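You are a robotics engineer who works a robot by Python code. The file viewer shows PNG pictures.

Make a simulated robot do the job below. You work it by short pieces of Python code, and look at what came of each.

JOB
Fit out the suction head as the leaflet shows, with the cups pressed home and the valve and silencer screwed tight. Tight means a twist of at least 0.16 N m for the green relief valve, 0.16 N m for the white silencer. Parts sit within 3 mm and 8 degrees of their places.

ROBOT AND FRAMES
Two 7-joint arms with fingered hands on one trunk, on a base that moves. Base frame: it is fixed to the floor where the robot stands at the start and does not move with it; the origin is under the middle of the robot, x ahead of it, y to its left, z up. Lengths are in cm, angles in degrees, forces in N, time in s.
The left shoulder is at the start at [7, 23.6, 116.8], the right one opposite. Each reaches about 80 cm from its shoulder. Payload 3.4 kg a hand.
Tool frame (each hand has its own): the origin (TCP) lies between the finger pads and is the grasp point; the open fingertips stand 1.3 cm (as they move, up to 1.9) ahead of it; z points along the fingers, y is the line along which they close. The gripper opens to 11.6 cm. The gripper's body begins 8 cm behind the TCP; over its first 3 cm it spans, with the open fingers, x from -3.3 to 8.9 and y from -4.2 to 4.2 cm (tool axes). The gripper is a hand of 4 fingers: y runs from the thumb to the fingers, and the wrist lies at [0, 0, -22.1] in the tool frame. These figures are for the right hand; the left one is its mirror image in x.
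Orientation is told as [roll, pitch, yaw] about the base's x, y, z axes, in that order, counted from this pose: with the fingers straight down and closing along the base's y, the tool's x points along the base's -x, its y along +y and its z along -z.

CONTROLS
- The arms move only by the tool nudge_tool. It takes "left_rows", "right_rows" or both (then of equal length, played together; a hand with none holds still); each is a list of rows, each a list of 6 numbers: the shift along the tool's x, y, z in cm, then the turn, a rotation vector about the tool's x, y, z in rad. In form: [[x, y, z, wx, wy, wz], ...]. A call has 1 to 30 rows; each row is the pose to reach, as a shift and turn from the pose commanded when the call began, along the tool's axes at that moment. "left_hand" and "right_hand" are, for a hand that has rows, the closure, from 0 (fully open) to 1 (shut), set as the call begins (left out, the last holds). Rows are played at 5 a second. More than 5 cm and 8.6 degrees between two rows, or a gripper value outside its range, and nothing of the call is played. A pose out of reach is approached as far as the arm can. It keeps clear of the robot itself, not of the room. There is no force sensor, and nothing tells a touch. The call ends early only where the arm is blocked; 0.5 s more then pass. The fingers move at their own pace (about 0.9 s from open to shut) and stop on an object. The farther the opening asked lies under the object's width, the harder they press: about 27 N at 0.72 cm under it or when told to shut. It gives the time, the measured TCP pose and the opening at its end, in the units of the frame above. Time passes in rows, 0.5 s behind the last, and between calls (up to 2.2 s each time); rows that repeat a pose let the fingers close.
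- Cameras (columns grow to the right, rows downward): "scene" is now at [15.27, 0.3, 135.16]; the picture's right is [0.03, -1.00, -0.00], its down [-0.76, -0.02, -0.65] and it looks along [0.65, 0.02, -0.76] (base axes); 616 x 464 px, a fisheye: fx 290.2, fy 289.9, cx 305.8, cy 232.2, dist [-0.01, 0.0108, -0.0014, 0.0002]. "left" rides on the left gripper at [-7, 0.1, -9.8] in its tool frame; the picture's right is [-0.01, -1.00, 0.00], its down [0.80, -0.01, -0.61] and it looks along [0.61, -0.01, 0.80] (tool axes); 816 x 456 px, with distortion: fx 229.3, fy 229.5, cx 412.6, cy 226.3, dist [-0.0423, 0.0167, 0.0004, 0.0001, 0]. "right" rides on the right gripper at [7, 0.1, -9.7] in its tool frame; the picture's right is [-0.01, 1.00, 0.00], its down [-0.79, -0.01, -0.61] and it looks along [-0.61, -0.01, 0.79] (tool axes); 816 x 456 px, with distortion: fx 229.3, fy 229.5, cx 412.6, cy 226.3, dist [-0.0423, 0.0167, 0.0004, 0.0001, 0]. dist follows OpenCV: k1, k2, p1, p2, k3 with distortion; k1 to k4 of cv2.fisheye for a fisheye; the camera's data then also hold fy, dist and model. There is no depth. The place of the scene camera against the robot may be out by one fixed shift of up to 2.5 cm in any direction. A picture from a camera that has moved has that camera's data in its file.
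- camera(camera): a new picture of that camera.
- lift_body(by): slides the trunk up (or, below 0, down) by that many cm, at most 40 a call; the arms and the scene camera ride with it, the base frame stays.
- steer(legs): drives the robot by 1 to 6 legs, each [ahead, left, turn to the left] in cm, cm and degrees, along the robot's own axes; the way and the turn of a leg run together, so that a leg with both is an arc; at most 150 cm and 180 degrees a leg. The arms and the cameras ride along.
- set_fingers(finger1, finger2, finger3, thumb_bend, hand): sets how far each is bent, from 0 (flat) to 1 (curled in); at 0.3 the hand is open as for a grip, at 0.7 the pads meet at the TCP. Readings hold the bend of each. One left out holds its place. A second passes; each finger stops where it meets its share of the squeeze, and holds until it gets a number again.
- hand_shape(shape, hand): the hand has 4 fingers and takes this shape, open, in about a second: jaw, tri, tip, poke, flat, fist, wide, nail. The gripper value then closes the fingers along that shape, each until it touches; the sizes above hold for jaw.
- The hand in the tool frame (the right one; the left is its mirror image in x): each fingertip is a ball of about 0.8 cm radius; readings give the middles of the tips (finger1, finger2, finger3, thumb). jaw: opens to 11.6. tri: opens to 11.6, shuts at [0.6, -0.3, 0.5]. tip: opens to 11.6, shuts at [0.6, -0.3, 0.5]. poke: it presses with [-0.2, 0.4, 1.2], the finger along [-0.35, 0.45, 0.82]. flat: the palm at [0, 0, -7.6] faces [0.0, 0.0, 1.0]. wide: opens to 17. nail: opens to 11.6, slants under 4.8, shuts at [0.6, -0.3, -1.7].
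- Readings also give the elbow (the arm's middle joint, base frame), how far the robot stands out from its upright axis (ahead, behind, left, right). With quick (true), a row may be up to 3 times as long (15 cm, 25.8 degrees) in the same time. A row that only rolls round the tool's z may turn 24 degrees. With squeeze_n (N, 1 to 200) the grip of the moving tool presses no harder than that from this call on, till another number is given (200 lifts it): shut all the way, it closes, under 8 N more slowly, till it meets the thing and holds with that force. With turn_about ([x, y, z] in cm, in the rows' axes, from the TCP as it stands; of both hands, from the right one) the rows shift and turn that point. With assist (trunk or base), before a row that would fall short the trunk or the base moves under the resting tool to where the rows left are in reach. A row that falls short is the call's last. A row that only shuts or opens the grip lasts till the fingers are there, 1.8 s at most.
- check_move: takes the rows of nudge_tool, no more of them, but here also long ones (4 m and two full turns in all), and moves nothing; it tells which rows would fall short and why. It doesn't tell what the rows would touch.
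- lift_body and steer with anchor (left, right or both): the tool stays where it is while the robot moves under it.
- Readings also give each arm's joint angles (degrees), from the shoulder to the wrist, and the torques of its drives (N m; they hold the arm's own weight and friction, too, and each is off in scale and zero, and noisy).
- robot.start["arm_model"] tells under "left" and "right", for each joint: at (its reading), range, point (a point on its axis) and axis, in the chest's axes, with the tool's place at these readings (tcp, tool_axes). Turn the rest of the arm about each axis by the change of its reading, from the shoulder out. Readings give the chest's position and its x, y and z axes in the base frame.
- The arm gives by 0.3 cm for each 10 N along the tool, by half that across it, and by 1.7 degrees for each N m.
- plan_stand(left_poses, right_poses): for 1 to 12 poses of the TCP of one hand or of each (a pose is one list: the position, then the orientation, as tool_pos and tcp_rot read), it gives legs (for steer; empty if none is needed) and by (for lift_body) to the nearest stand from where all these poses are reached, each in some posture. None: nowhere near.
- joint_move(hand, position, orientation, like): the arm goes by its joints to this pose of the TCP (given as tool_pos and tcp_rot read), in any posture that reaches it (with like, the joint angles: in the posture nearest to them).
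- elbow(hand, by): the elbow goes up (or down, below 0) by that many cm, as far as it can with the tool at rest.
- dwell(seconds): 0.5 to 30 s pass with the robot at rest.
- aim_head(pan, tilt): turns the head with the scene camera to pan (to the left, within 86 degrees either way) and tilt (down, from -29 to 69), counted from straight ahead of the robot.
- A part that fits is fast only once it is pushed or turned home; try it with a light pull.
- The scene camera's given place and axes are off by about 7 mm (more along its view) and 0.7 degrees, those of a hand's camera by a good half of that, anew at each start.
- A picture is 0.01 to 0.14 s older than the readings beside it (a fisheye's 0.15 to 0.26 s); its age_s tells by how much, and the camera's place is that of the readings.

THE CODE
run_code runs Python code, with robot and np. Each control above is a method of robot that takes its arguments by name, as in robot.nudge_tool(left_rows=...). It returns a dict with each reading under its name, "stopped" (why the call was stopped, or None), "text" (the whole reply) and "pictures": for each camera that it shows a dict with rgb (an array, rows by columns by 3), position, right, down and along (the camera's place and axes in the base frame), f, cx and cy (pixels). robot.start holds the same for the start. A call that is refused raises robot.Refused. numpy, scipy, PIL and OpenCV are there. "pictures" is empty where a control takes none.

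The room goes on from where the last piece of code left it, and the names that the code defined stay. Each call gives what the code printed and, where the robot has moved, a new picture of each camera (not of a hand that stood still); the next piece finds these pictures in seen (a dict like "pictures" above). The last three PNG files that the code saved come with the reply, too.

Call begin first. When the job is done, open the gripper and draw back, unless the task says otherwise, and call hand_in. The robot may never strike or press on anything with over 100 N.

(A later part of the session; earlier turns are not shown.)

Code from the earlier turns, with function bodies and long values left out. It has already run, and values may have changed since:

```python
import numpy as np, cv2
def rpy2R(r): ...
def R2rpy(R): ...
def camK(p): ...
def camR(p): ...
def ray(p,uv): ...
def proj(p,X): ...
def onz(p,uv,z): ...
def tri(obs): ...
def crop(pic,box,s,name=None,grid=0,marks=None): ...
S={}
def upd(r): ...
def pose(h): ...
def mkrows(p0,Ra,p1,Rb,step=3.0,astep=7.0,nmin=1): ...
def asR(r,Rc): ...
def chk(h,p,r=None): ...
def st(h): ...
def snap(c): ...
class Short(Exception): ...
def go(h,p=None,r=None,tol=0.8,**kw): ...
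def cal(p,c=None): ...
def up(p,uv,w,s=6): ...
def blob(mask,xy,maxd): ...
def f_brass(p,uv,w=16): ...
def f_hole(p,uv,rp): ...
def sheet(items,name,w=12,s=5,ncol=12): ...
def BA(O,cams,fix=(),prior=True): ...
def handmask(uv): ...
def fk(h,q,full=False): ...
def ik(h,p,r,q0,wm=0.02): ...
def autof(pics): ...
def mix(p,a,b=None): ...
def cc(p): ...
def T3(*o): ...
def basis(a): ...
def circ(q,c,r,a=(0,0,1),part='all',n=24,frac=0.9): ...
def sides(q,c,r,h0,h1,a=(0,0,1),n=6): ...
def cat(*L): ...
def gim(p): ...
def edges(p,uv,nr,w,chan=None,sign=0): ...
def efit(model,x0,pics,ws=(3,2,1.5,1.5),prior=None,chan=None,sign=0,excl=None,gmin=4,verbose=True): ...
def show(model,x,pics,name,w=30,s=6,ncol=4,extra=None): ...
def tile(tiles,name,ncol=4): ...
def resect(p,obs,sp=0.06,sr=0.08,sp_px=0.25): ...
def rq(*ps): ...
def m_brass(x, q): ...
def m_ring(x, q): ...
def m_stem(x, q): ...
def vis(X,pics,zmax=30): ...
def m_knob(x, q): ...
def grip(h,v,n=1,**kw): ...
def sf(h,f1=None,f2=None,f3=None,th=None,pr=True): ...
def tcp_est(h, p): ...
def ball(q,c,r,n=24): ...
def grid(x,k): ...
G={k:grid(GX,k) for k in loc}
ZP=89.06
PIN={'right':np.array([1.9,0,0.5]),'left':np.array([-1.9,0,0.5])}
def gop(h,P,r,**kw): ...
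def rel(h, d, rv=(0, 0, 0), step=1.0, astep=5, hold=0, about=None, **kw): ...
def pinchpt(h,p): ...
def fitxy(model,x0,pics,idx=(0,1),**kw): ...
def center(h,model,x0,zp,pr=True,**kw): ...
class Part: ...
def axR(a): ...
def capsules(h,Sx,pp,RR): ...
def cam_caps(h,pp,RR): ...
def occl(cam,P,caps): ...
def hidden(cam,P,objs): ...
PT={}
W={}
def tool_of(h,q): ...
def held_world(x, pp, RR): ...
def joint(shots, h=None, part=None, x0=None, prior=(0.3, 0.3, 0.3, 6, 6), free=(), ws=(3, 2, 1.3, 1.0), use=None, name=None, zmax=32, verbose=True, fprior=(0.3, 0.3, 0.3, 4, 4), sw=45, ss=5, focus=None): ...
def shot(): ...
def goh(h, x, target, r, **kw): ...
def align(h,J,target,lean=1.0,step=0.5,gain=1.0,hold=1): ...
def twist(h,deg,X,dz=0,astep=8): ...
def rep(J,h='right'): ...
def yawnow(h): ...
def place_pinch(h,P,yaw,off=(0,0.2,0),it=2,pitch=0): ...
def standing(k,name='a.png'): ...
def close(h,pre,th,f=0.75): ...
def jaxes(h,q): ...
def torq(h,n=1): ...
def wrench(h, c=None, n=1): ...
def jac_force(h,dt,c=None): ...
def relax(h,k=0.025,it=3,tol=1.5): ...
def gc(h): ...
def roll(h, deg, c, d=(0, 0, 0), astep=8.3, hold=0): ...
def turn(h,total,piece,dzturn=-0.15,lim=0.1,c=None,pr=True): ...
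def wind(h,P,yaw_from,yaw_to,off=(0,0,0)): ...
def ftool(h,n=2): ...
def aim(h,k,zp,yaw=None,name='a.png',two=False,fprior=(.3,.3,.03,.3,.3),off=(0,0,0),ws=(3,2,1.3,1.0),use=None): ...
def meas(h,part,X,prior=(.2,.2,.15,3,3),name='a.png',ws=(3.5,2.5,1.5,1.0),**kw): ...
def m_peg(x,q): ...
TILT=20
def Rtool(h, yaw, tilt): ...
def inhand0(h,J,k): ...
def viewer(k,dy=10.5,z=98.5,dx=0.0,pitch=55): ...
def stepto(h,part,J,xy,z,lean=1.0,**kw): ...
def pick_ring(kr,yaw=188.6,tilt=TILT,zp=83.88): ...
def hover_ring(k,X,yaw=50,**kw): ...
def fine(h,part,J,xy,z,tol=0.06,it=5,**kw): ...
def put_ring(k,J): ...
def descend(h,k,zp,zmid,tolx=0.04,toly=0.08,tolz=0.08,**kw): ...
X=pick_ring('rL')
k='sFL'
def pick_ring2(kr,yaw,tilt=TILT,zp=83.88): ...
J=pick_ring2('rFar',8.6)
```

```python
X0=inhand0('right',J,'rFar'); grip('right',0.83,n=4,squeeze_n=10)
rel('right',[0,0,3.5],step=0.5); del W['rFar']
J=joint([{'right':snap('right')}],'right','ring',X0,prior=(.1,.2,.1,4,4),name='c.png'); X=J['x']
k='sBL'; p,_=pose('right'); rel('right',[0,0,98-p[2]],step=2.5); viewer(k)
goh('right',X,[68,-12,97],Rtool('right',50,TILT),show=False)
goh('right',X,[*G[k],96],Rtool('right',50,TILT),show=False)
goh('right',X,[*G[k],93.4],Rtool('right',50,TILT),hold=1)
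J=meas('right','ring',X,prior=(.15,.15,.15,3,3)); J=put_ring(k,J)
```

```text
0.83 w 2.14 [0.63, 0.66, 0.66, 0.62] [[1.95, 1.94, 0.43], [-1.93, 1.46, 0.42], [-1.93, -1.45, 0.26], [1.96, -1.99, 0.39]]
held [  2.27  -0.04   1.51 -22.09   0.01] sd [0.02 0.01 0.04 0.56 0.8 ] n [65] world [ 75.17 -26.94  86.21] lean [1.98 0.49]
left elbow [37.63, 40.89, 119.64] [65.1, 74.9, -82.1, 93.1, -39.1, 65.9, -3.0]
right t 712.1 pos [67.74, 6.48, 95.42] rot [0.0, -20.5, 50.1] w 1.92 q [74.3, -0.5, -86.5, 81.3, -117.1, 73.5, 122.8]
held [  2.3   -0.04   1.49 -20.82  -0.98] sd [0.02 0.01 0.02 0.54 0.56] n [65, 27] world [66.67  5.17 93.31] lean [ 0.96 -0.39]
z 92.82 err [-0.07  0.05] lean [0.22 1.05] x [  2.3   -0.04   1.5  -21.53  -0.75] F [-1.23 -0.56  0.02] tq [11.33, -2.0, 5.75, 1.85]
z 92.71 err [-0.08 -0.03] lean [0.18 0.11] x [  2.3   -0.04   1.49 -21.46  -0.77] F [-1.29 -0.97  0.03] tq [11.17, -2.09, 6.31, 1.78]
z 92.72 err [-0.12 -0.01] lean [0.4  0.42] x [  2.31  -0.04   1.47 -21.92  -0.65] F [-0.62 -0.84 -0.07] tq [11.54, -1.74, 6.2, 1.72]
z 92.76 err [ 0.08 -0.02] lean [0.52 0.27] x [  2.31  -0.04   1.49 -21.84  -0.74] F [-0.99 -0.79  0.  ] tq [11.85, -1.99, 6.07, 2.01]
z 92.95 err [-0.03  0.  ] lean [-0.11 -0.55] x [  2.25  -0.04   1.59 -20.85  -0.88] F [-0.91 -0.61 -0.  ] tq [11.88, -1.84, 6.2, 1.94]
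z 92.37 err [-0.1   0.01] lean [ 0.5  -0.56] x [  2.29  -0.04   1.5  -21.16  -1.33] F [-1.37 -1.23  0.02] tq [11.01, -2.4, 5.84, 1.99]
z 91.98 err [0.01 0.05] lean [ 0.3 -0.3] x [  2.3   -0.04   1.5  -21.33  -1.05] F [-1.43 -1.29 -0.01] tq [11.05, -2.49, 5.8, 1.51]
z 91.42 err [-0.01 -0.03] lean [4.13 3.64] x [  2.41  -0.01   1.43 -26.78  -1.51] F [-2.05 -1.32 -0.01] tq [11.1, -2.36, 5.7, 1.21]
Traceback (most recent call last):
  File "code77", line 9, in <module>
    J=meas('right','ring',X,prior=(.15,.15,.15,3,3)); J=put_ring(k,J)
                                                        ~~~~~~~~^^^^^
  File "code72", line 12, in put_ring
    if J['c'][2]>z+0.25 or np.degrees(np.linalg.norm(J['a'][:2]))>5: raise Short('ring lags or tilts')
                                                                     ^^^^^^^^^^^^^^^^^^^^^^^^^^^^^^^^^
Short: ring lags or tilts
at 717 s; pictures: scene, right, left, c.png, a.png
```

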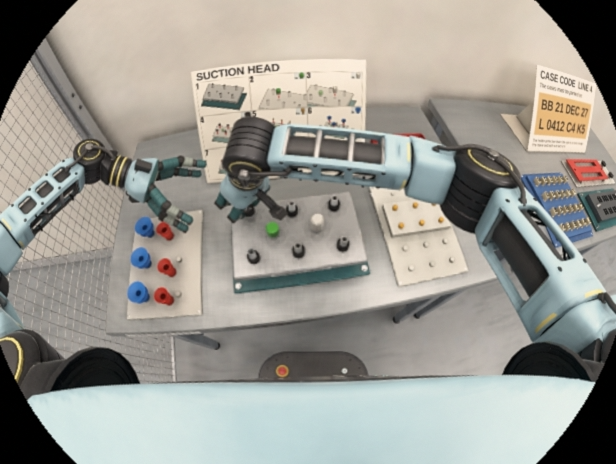

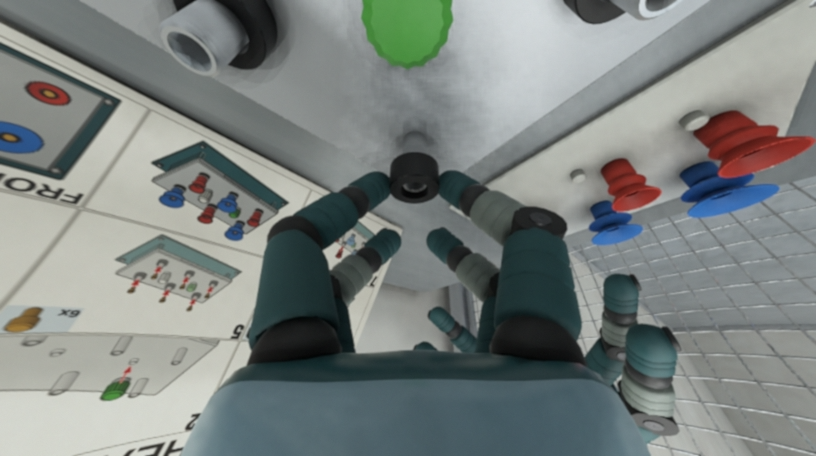

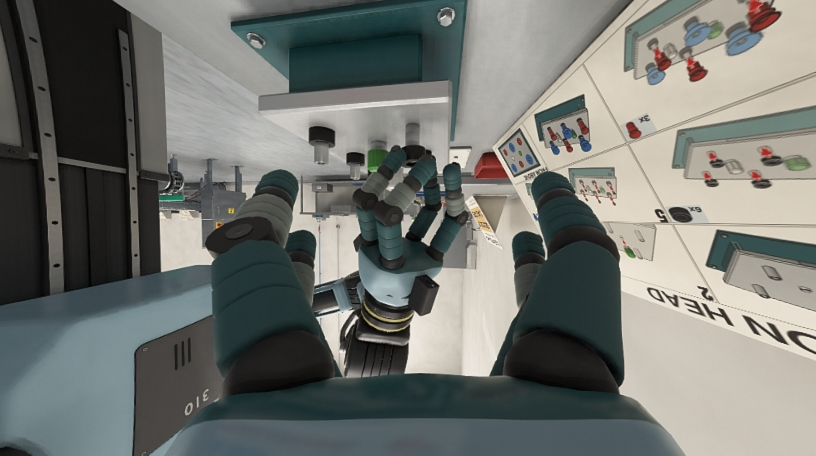

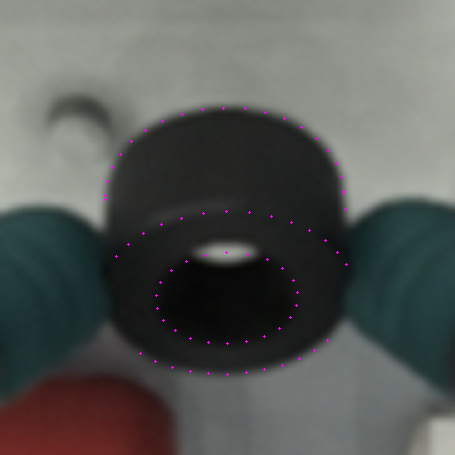

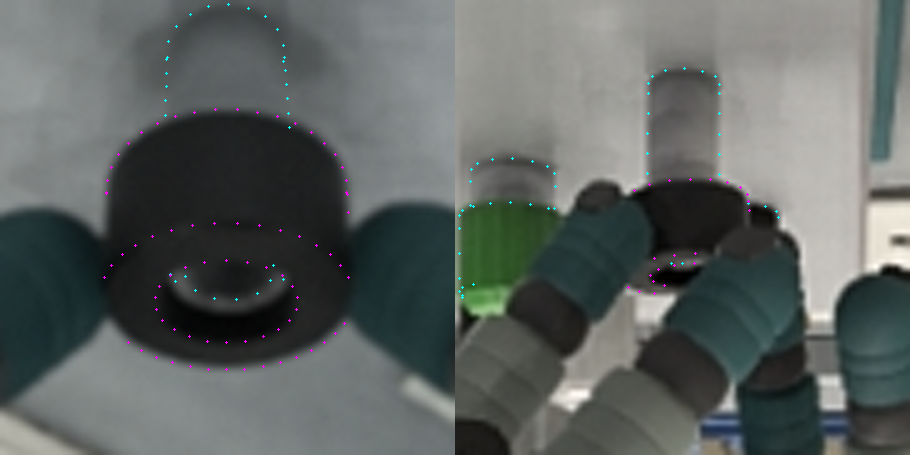

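```python
pr=dict(prior=(.1,.1,.1,3,3))
J=meas('right','ring',[2.41,-0.01,1.43,-26.78,-1.51],**pr)
J=stepto('right','ring',J,G[k],91.3,lean=0.7,**pr)
for z in (90.8,90.2,89.6,89.1):
    J=stepto('right','ring',J,G[k],z,lean=0.3,**pr)
    if J['c'][2]>z+0.25 or np.degrees(np.linalg.norm(J['a'][:2]))>6: raise Short('ring lags or tilts')
rel('right',[0,0,-0.2],hold=1)
grip('right',0.69,n=4); rel('right',[0,0,7],step=1.2)
W['r'+k]=('ring',[*G[k],ZP]); J=joint([shot()],free=['r'+k],name='b.png',fprior=(.1,.1,.2,1,1))
```

```text
held [  2.44  -0.01   1.4  -28.47  -1.74] sd [0.01 0.01 0.02 0.54 0.64] n [64, 21] world [66.34  5.08 91.42] lean [5.35 4.81]
z 91.24 err [ 0.01 -0.06] lean [1.17 1.16] x [  2.45   0.     1.37 -28.08  -1.75] F [-2.14 -1.39  0.  ] tq [10.95, -1.59, 6.16, 1.91]
z 90.88 err [ 0.03 -0.03] lean [2.18 1.44] x [  2.46   0.     1.38 -29.51  -2.46] F [-2.15 -1.34  0.02] tq [10.92, -1.54, 5.92, 1.92]
z 90.22 err [ 0.02 -0.04] lean [-1.13  0.47] x [  2.42  -0.03   1.43 -27.34  -0.33] F [-1.73 -1.45  0.02] tq [10.72, -2.04, 5.83, 2.21]
z 89.38 err [-0.01  0.04] lean [-0.62 -0.51] x [  2.4   -0.03   1.45 -26.82  -1.39] F [-1.8  -1.58  0.01] tq [10.65, -2.31, 5.92, 2.02]
z 89.07 err [-0. -0.] lean [-0.5  -0.93] x [  2.4   -0.03   1.44 -26.41  -1.39] F [-1.15 -0.34 -0.03] tq [10.26, -2.69, 5.73, 1.9]
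0.69 w 3.75 [0.56, 0.58, 0.58, 0.57] [[1.93, 2.93, 0.48], [-1.9, 2.46, 0.33], [-1.83, -2.54, 0.36], [1.89, -2.57, 0.4]]
rsBL [66.36  5.12 89.07] lean [-0.11 -0.2 ] sd [0.01 0.02 0.01 0.48 0.54]
at 725 s; pictures: scene, right, a.png, b.png
```

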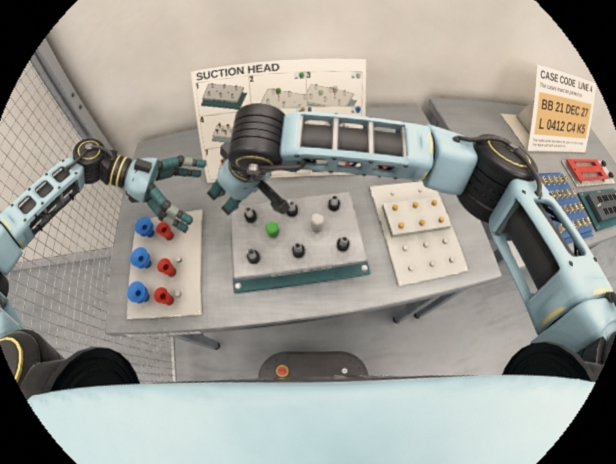

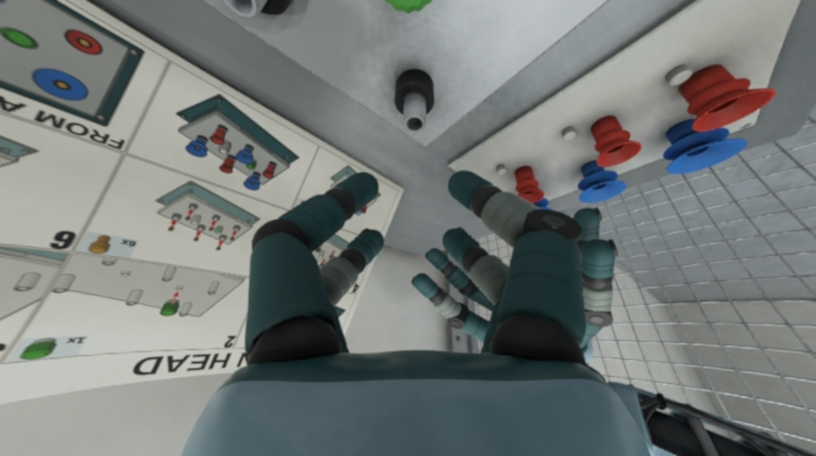

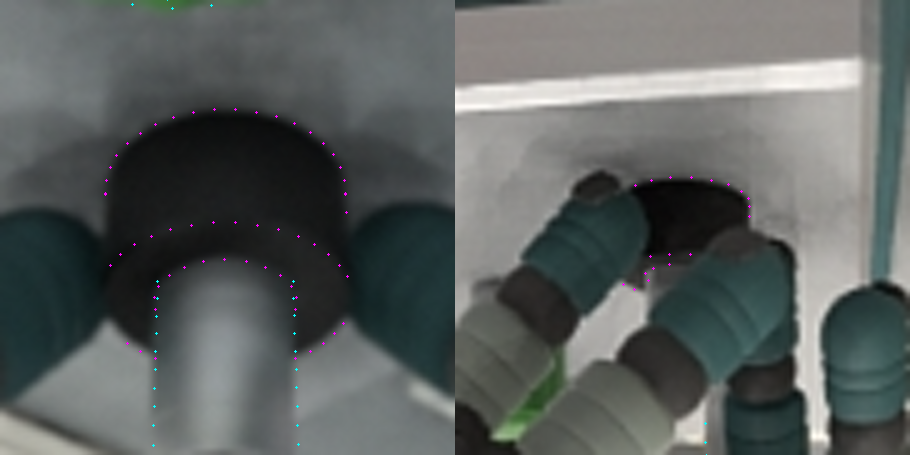

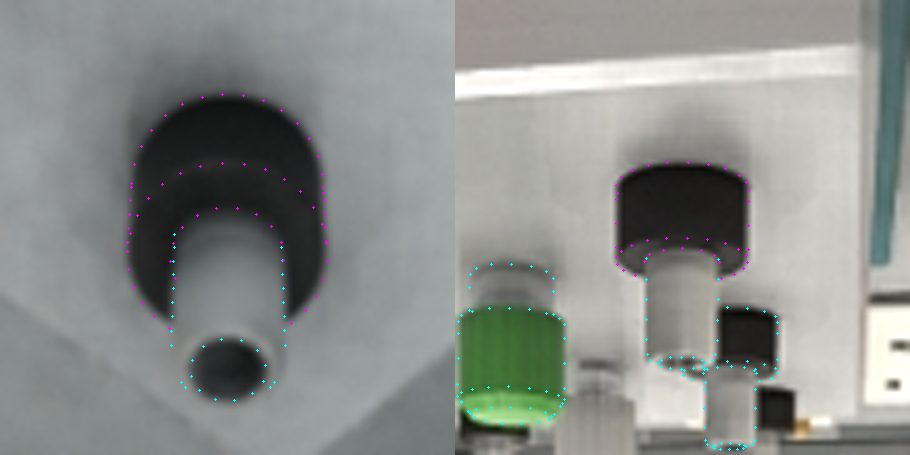

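```python
gop('right',[66.4,3.5,98.5],[0,0,90])
tl=[]
def side():
    b=snap('left'); a=snap('right'); pp,RR=tcp_est('right',a); t=np.array(S['right_fingertips']); m=proj(cc(b),pp+RR@((t[1]+t[2])/2))
    c=crop(b,np.r_[m-[55,25],m+[55,45]],7); return c[::-1,::-1].copy()
grip('right',0.89,n=4); tl.append(side())
upd(robot.hand_shape(shape='nail',hand='right')); grip('right',0.79,n=5); tl.append(side()); grip('right',0.89,n=4); tl.append(side()); grip('right',0.97,n=4); tl.append(side())
tile(tl,'a.png',2)
```

```text
right t 727.2 pos [66.48, 5.36, 99.01] rot [0.2, 0.0, 90.3] w 3.65 q [83.8, -13.8, -86.6, 59.2, -97.7, 91.0, 72.5]
0.89 w 1.2 [0.66, 0.66, 0.66, 0.66] [[1.93, 1.45, 0.45], [-1.94, 1.39, 0.37], [-1.88, -1.45, 0.39], [1.93, -1.29, 0.52]]
0.79 w 2.41 [0.66, 0.66, 0.66, 0.48] [[1.87, 2.0, -1.71], [-1.82, 2.08, -1.73], [-1.85, -1.92, -1.66], [1.93, -1.93, -1.73]]
0.89 w 1.24 [0.71, 0.71, 0.71, 0.48] [[1.91, 1.43, -1.73], [-1.93, 1.41, -1.75], [-1.86, -1.46, -1.82], [1.92, -1.41, -1.69]]
0.97 w 0.46 [0.74, 0.74, 0.74, 0.5] [[1.94, 0.96, -1.83], [-1.88, 1.01, -1.83], [-1.96, -0.95, -1.84], [1.89, -1.0, -1.89]]
at 735 s; pictures: scene, right, a.png
```

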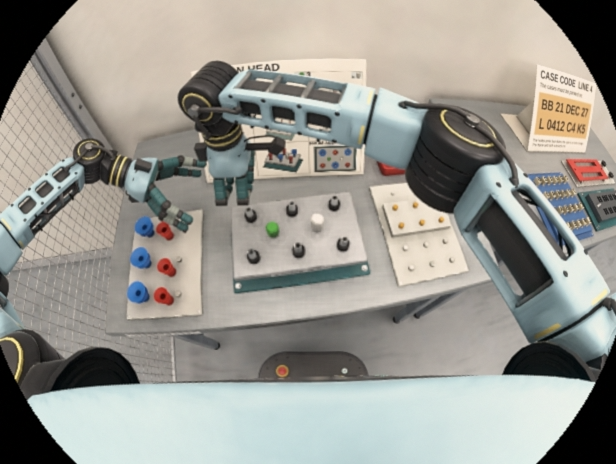

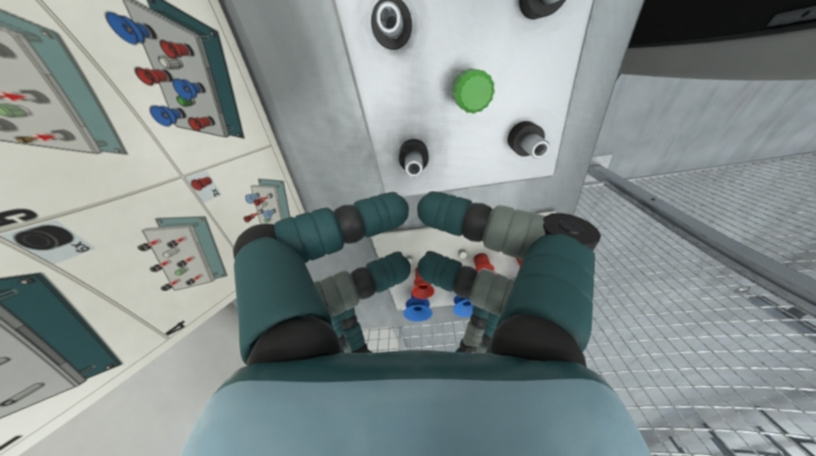

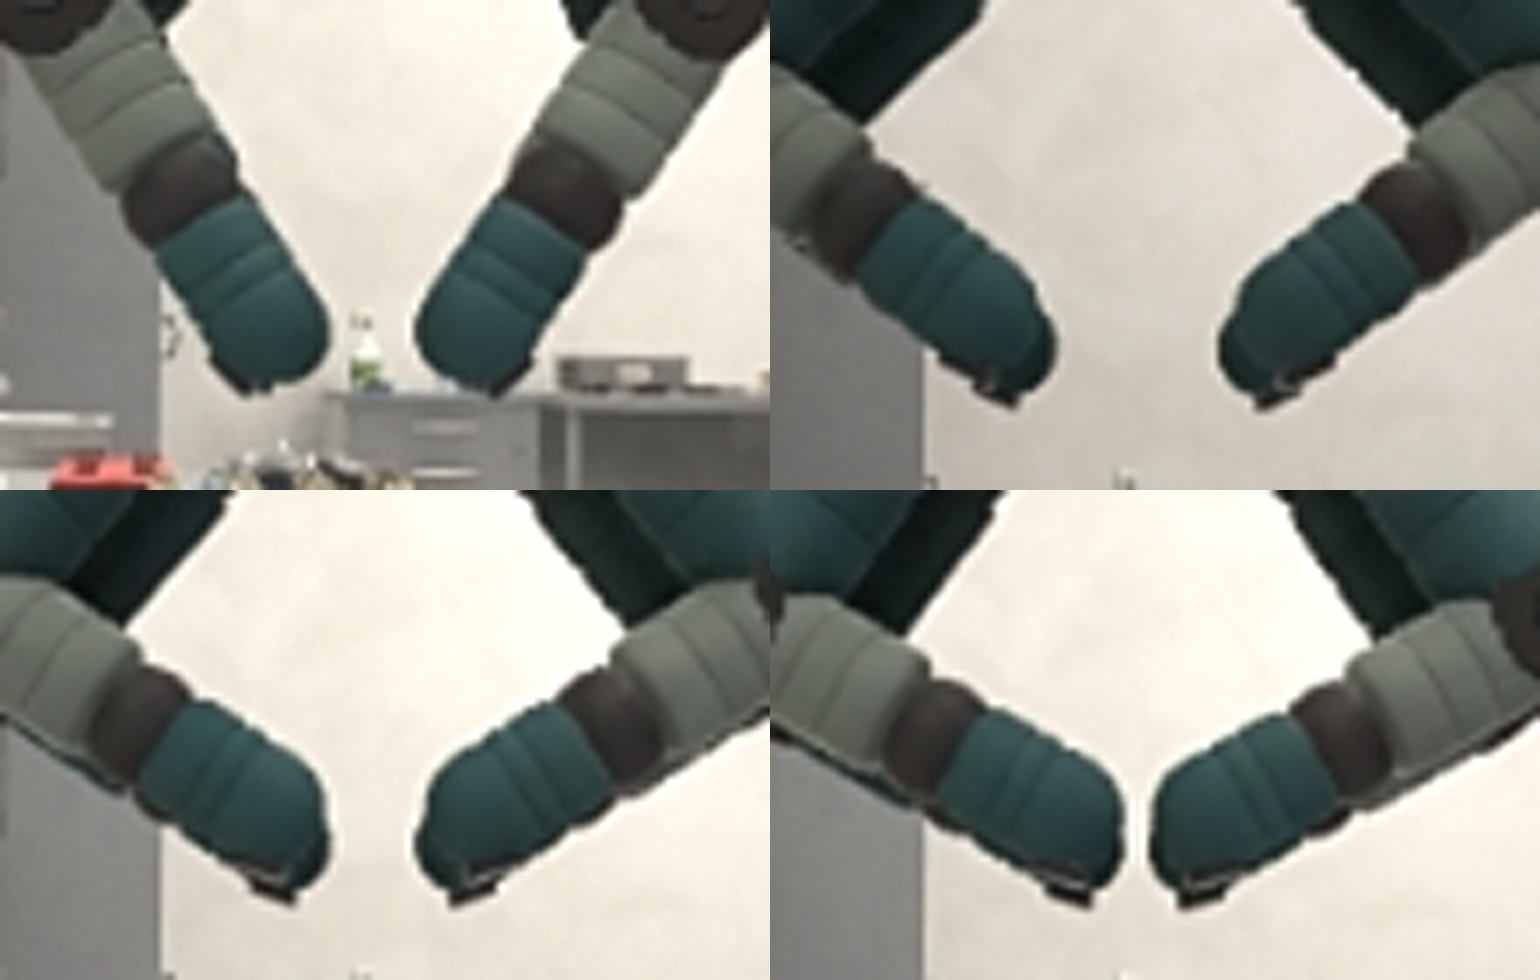

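```python
upd(robot.hand_shape(shape='tip',hand='right')); grip('right',0.79,n=5)
gop('right',[64,-22,99],[0,0,130],show=False)
c=W['bFR'][1]; BP=[]
gop('right',[c[0],c[1],92],[0,0,188.6]); 
gop('right',[c[0],c[1],87.5],Rtool('right',188.6,0),hold=1); BP.append(snap('right'))
gop('right',[c[0]-1,c[1]+3,87.3],Rtool('right',188.6,35),hold=1); BP.append(snap('right'))
tile([crop(p,(250,0,620,220),3) for p in BP],'a.png',1)
```

```text
0.79 w 2.4 [0.62, 0.62, 0.62, 0.62] [[1.95, 1.99, 0.48], [-1.94, 1.93, 0.52], [-1.91, -2.01, 0.47], [1.76, -2.02, 0.57]]
right t 744.4 pos [66.7, -39.76, 92.69] rot [0.0, -0.4, -171.1] w 2.41 q [78.6, 67.3, -91.9, 105.9, -97.7, 79.5, -59.3]
right t 745.4 pos [66.15, -39.97, 87.82] rot [0.1, 0.2, -171.7] w 2.41 q [73.5, 66.0, -94.1, 103.6, -101.7, 72.9, -58.6]
right t 747.3 pos [66.28, -36.91, 88.75] rot [0.0, -35.3, -171.3] w 2.41 q [74.4, 35.3, -95.2, 61.6, -83.5, 104.8, -71.2]
at 747 s; pictures: scene, right, a.png
```

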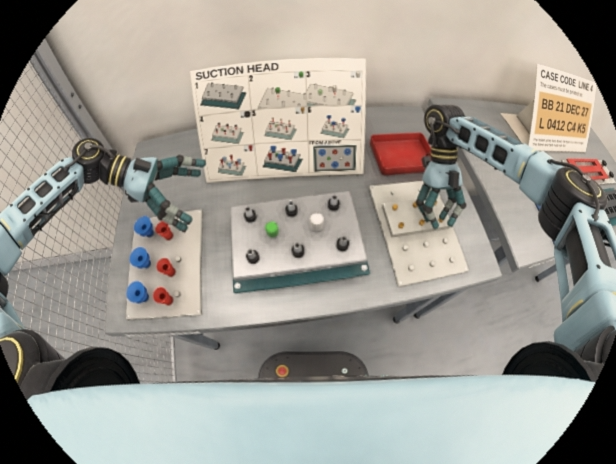

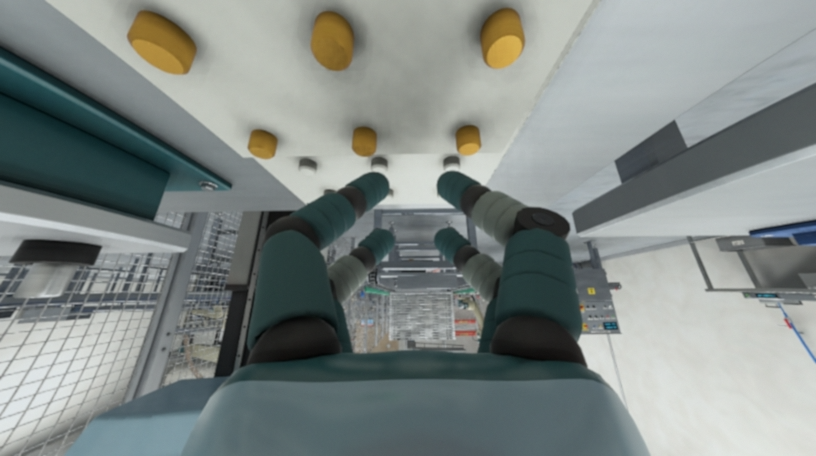

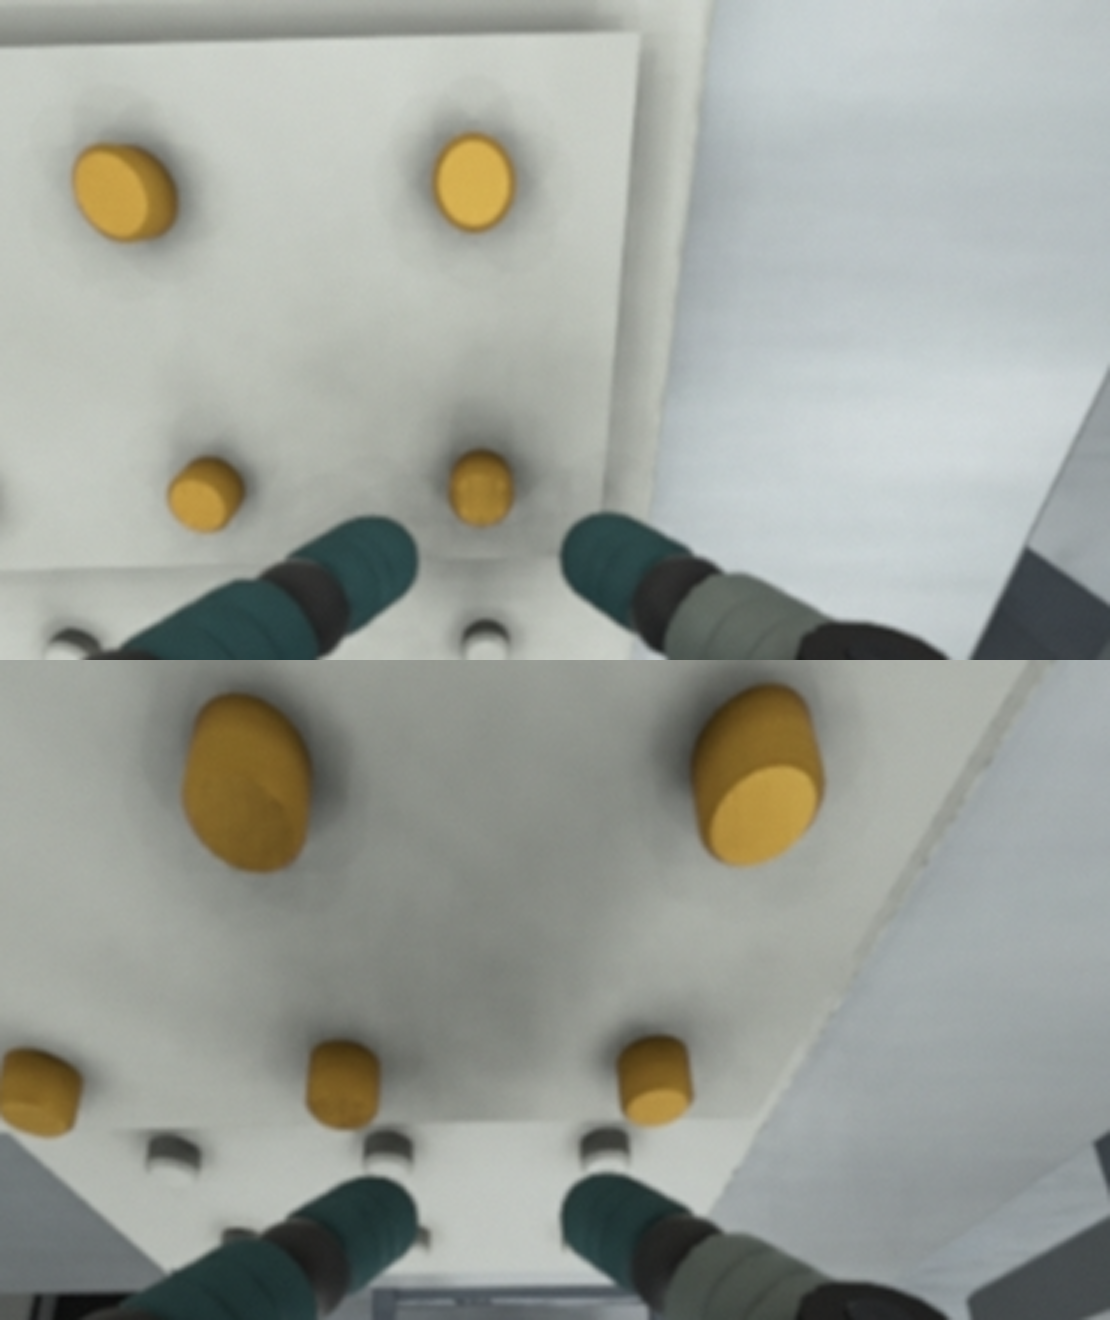

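```python
Jq=joint([{'right':p} for p in BP],free=['bBR'],fprior=(.05,.05,.02,.3,.3),verbose=False)
QQ=Jq['Q']
def m_head(x,q): # x,y,zbot,r,h,rt,H
    c=np.array([x[0],x[1],x[2]]); return cat(circ(q,c,x[3],part='near'),sides(q,c,x[3],.1,x[4]-.1),circ(q,c+[0,0,x[6]],x[5]))
tl=[]
for k in ['bBR','bFR','bBM']:
    x=efit(m_head,[*W[k][1][:2],84.48,.65,.85,.56,1.0],QQ,prior=[1,1,1,1,.01,1,1],ws=(2,1.5,1.2)); tl+=show(m_head,x,QQ,None,w=34,s=5)
tile(tl,'a.png',4)
```

```text
fit [ 73.27 -38.8   84.48   0.65   0.85   0.53   1.05] n 88 of 96 med 0.09
fit [ 68.32 -39.55  84.5    0.64   0.85   0.55   1.04] n 96 of 96 med 0.09
fit [ 72.43 -33.34  84.44   0.64   0.85   0.54   1.06] n 87 of 96 med 0.06
at 747 s; pictures: a.png
```

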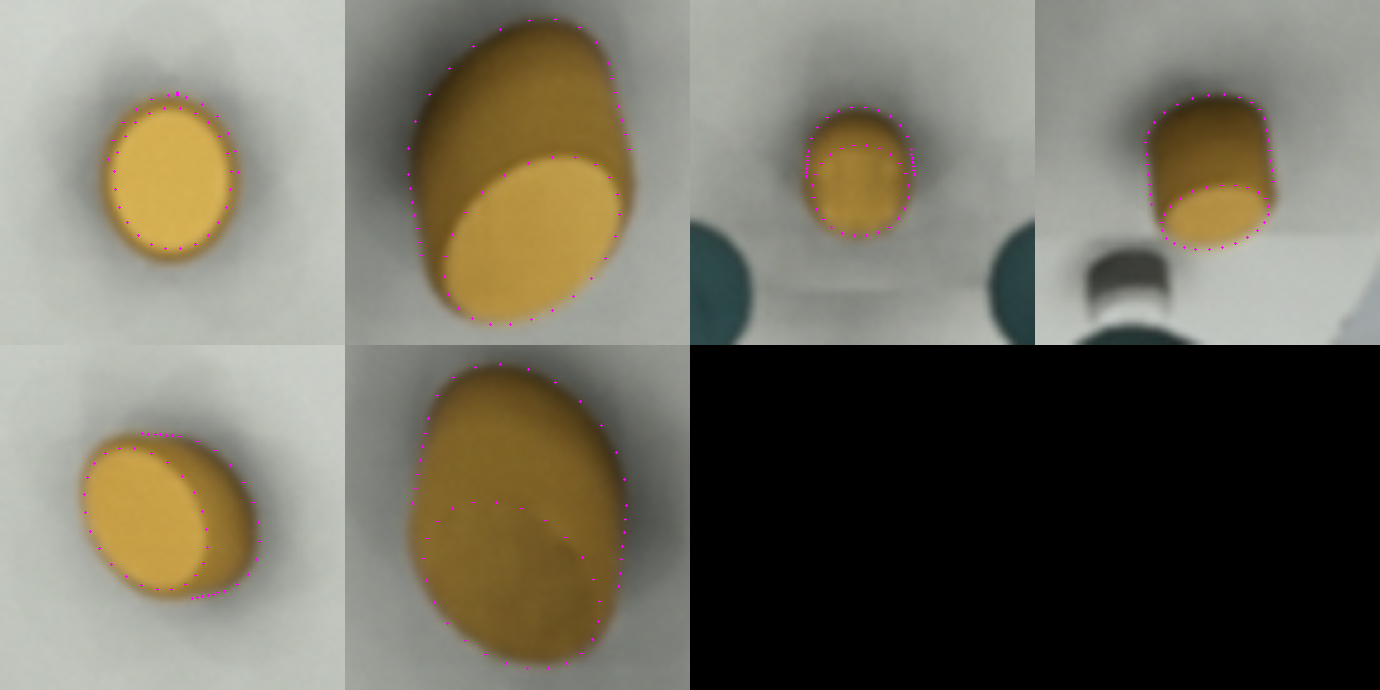

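```python
PT['head']=Part([(0.65,0),(0.65,0.87),(0.54,1.03)],skip=(1,))
PIN['right']=np.array([1.88,0,0.45])
kb='bFR'; c=W[kb][1]
gop('right',[c[0],c[1],88],Rtool('right',188.6,0),hold=1)
J=descend('right',kb,85.6,86.6,name='a.png',sw=35,ss=7) if False else descend('right',kb,85.6,86.6,name='a.png')
print(S['right_joint torques'])
for i in range(3):
    rel('right',[0,0,-0.12],hold=1); d,rv,J=aim('right',kb,85.4); print(S['right_joint torques'],S['right_fingertips'][0],S['right_fingertips'][3])
```

```text
right t 749.2 pos [66.42, -39.75, 88.49] rot [-0.1, 0.5, -171.0] w 2.41 q [73.8, 66.0, -93.7, 103.7, -101.3, 73.2, -59.2]
bFR [ 68.29 -39.56  84.48] err [ 0.04  0.1  -1.56] tool [ 0.04 -0.09  1.56] rpy [  -0.14    0.42 -171.08]
bFR [ 68.29 -39.55  84.48] err [ 0.03  0.02 -0.99] tool [ 0.02 -0.01  0.99] rpy [  -0.09    0.27 -171.09]
bFR [ 68.29 -39.56  84.48] err [0.02 0.04 0.08] tool [ 0.03 -0.04 -0.08] rpy [  -0.25    0.38 -171.11]
bFR [ 68.29 -39.55  84.48] err [0.02 0.04 0.05] tool [ 0.02 -0.04 -0.05] rpy [  -0.23    0.38 -171.12]
[9.58, 1.99, 5.76, 1.14, 0.0, -0.06, -0.01]
bFR [ 68.29 -39.55  84.48] err [ 0.02  0.02 -0.1 ] tool [ 0.02 -0.02  0.1 ] rpy [  -0.22    0.37 -171.11]
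[8.66, 1.19, 5.69, 0.74, -0.05, -0.16, 0.0] [1.95, 1.99, 0.48] [1.76, -2.02, 0.57]
bFR [ 68.29 -39.56  84.48] err [ 0.01 -0.03 -0.01] tool [0.   0.03 0.01] rpy [  -0.12    0.36 -171.07]
[8.28, 1.76, 5.33, 1.02, -0.09, -0.19, -0.02] [1.95, 1.99, 0.48] [1.76, -2.02, 0.57]
bFR [ 68.29 -39.56  84.48] err [ 0.01 -0.05  0.01] tool [ 0.    0.06 -0.01] rpy [  -0.09    0.47 -171.11]
[7.81, 1.1, 4.65, 1.02, 0.06, -0.16, 0.0] [1.95, 1.99, 0.48] [1.76, -2.02, 0.57]
at 753 s; pictures: scene, right, a.png
```

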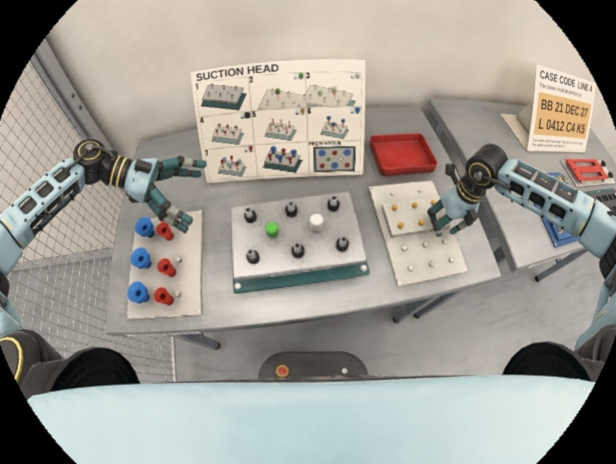

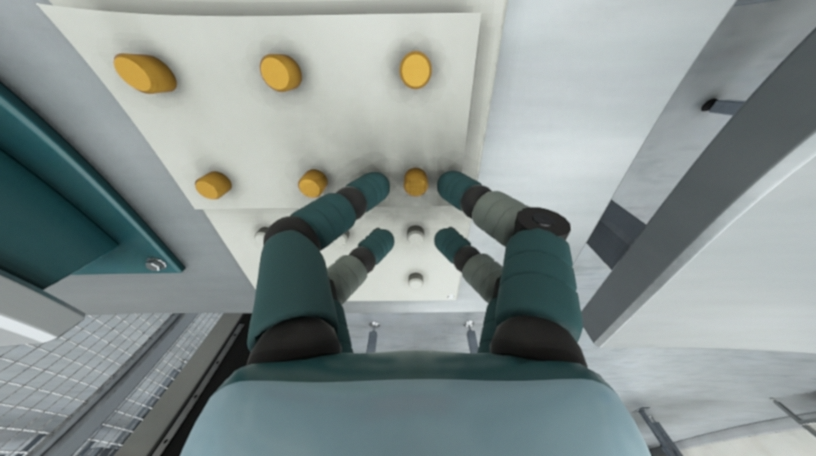

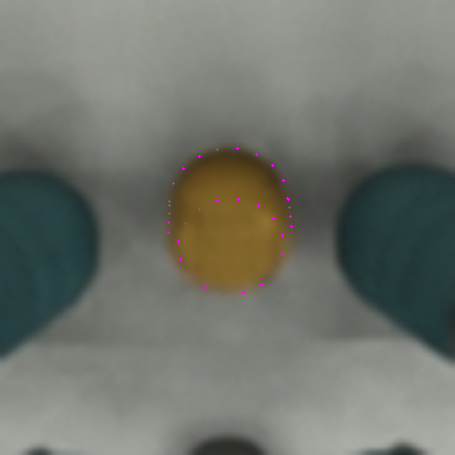

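```python
X0=inhand0('right',J,kb); print(X0); tl=[]
def own(h='right',box=(375,145,455,215),s=5): return crop(snap(h),box,s)
grip('right',0.93,n=4,squeeze_n=6); tl.append(own()); print(wrench('right'))
for dz in (0.6,0.7,1.2):
    rel('right',[0,0,dz],step=0.3); tl.append(own()); print(S['right_fingertips'][0],S['right_fingertips'][3],S['right_joint torques'])
tile(tl,'a.png',2)
```

```text
[ 1.87  0.06  1.36  0.47 -0.09]
0.93 w 1.11 [0.67, 0.71, 0.71, 0.66] [[1.93, 1.3, 0.43], [-1.89, 0.74, 0.24], [-1.93, -0.63, 0.17], [1.85, -1.19, 0.44]]
[ 0.71 -0.5  -0.04]
[1.93, 1.3, 0.43] [1.85, -1.19, 0.44] [9.66, 1.63, 5.96, 1.01, 0.07, -0.03, -0.06]
[1.93, 1.3, 0.43] [1.85, -1.19, 0.44] [9.3, 1.83, 5.8, 1.19, -0.07, -0.04, 0.01]
[1.93, 1.3, 0.43] [1.85, -1.19, 0.44] [9.53, 1.79, 6.04, 1.04, 0.03, -0.04, -0.01]
at 758 s; pictures: scene, right, a.png
```

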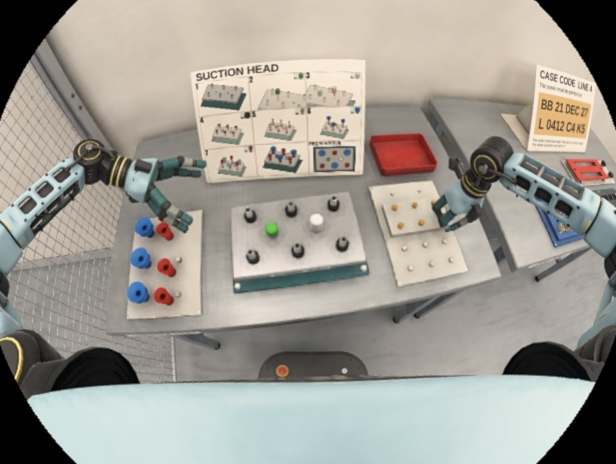

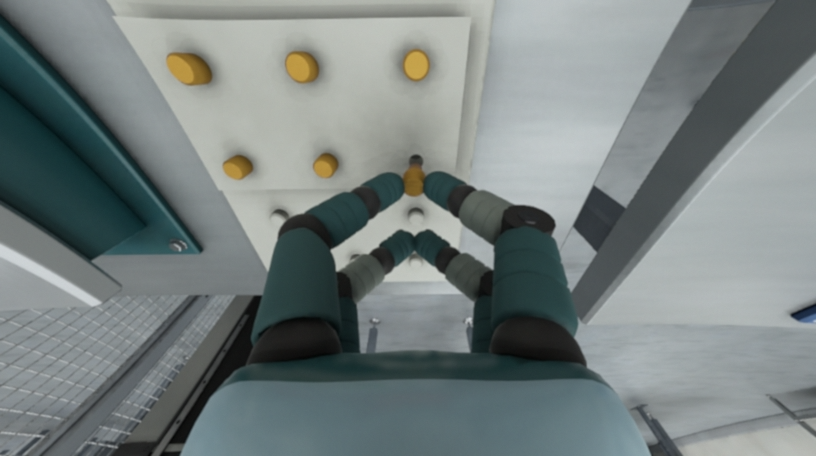

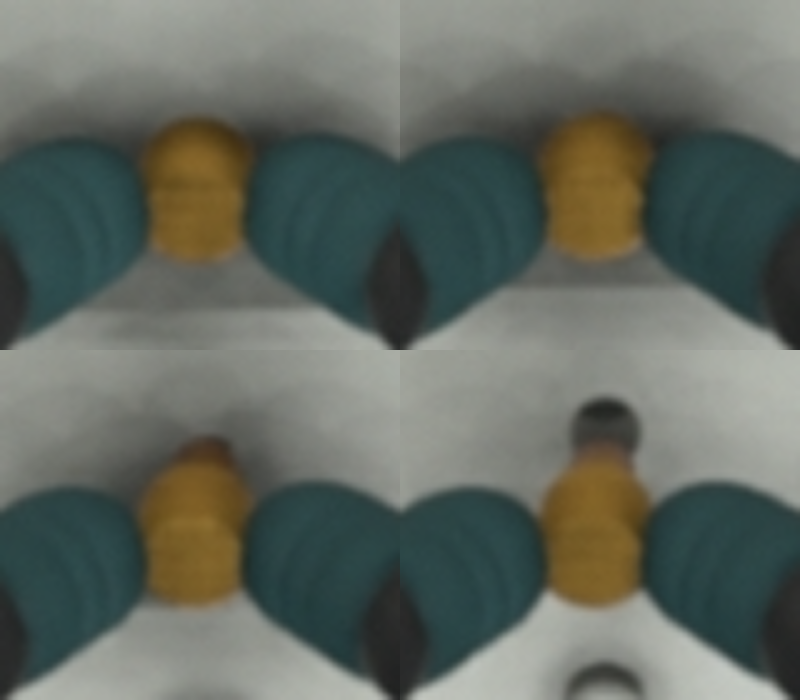

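```python
del W[kb]; k='sBL'
rel('right',[0,0,9],step=2)
gop('right',[66,-15,98],[0,0,210],show=False)
gop('right',[*G[k],97],[0,0,225],show=False)
gop('right',[*G[k],95.8],[0,0,225],hold=1)
sh=shot(); J=joint([sh],'right','head',X0,prior=(.15,.15,.15,4,4),name='a.png',sw=30,ss=8)
```

```text
right t 765.3 pos [65.33, 3.47, 96.04] rot [-0.1, 0.3, -135.3] w 0.89 q [83.7, -8.1, -91.7, 68.7, -95.7, 86.5, -57.5]
held [ 1.95 -0.04  1.27  1.09 -0.13] sd [0.03 0.04 0.04 2.38 2.54] n [10, 9] world [66.57  4.81 94.83] lean [0.5  0.56]
at 765 s; pictures: scene, right, a.png
```

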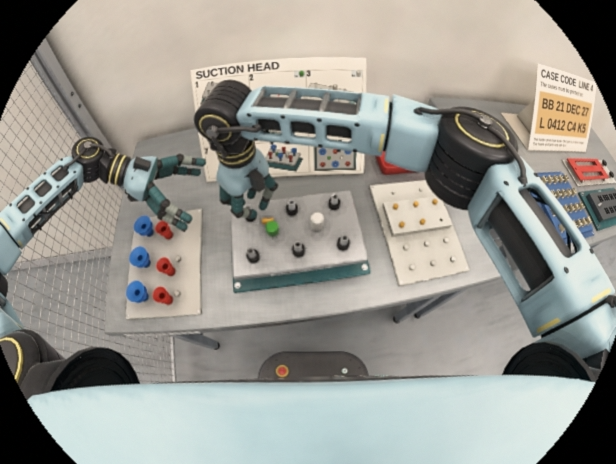

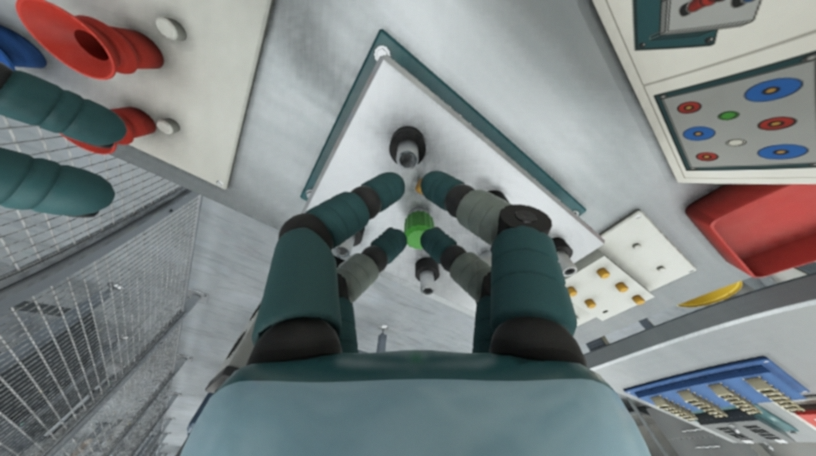

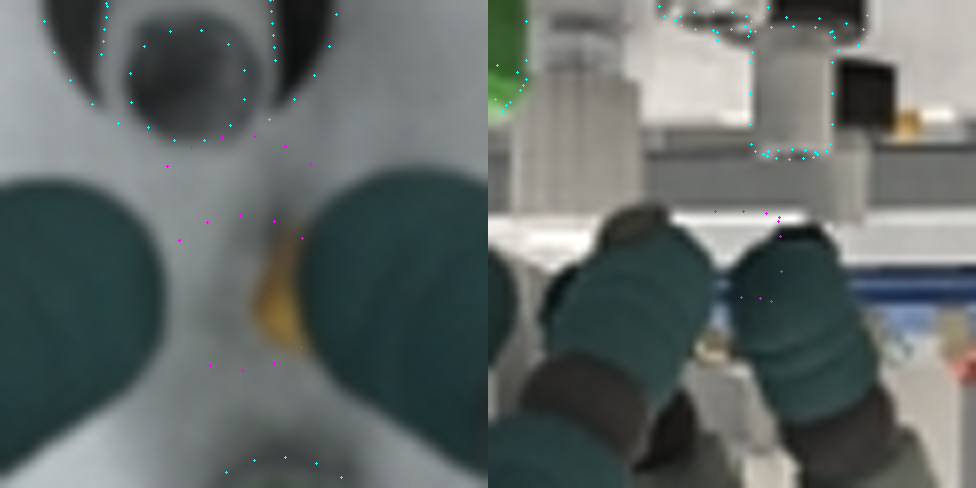

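```python
print(S['right_fingertips'],S['right_bend'])
gop('right',[66,3,98],[0,0,225],show=False)
grip('right',0.6,n=4)
gop('right',[62,-1,98],[0,0,225],hold=1); A1=shot()
gop('right',[65,0,98],[0,0,130],hold=1); A2=shot()
tile([crop(A1['right'],(290,20,540,200),3.5),crop(A2['right'],(290,20,540,200),3.5),crop(A2['left'],(290,50,540,230),3.5)],'a.png',2)
```

```text
[[1.9, 1.19, 0.46], [-1.88, 1.22, 0.38], [-1.91, -1.23, 0.51], [1.85, -1.19, 0.44]] [0.68, 0.67, 0.67, 0.67]
0.6 w 4.66 [0.54, 0.54, 0.54, 0.53] [[1.88, 3.14, 0.45], [-1.87, 3.13, 0.48], [-1.89, -3.13, 0.51], [1.8, -3.17, 0.44]]
right t 768.7 pos [60.9, -2.41, 98.46] rot [0.1, -0.1, -134.9] w 4.67 q [85.9, 6.9, -90.5, 93.9, -94.4, 89.4, -47.9]
right t 771.9 pos [63.82, 1.41, 98.36] rot [0.5, -0.2, 130.0] w 4.67 q [84.5, -2.6, -88.6, 77.9, -95.4, 90.6, 40.6]
at 772 s; pictures: scene, right, a.png
```

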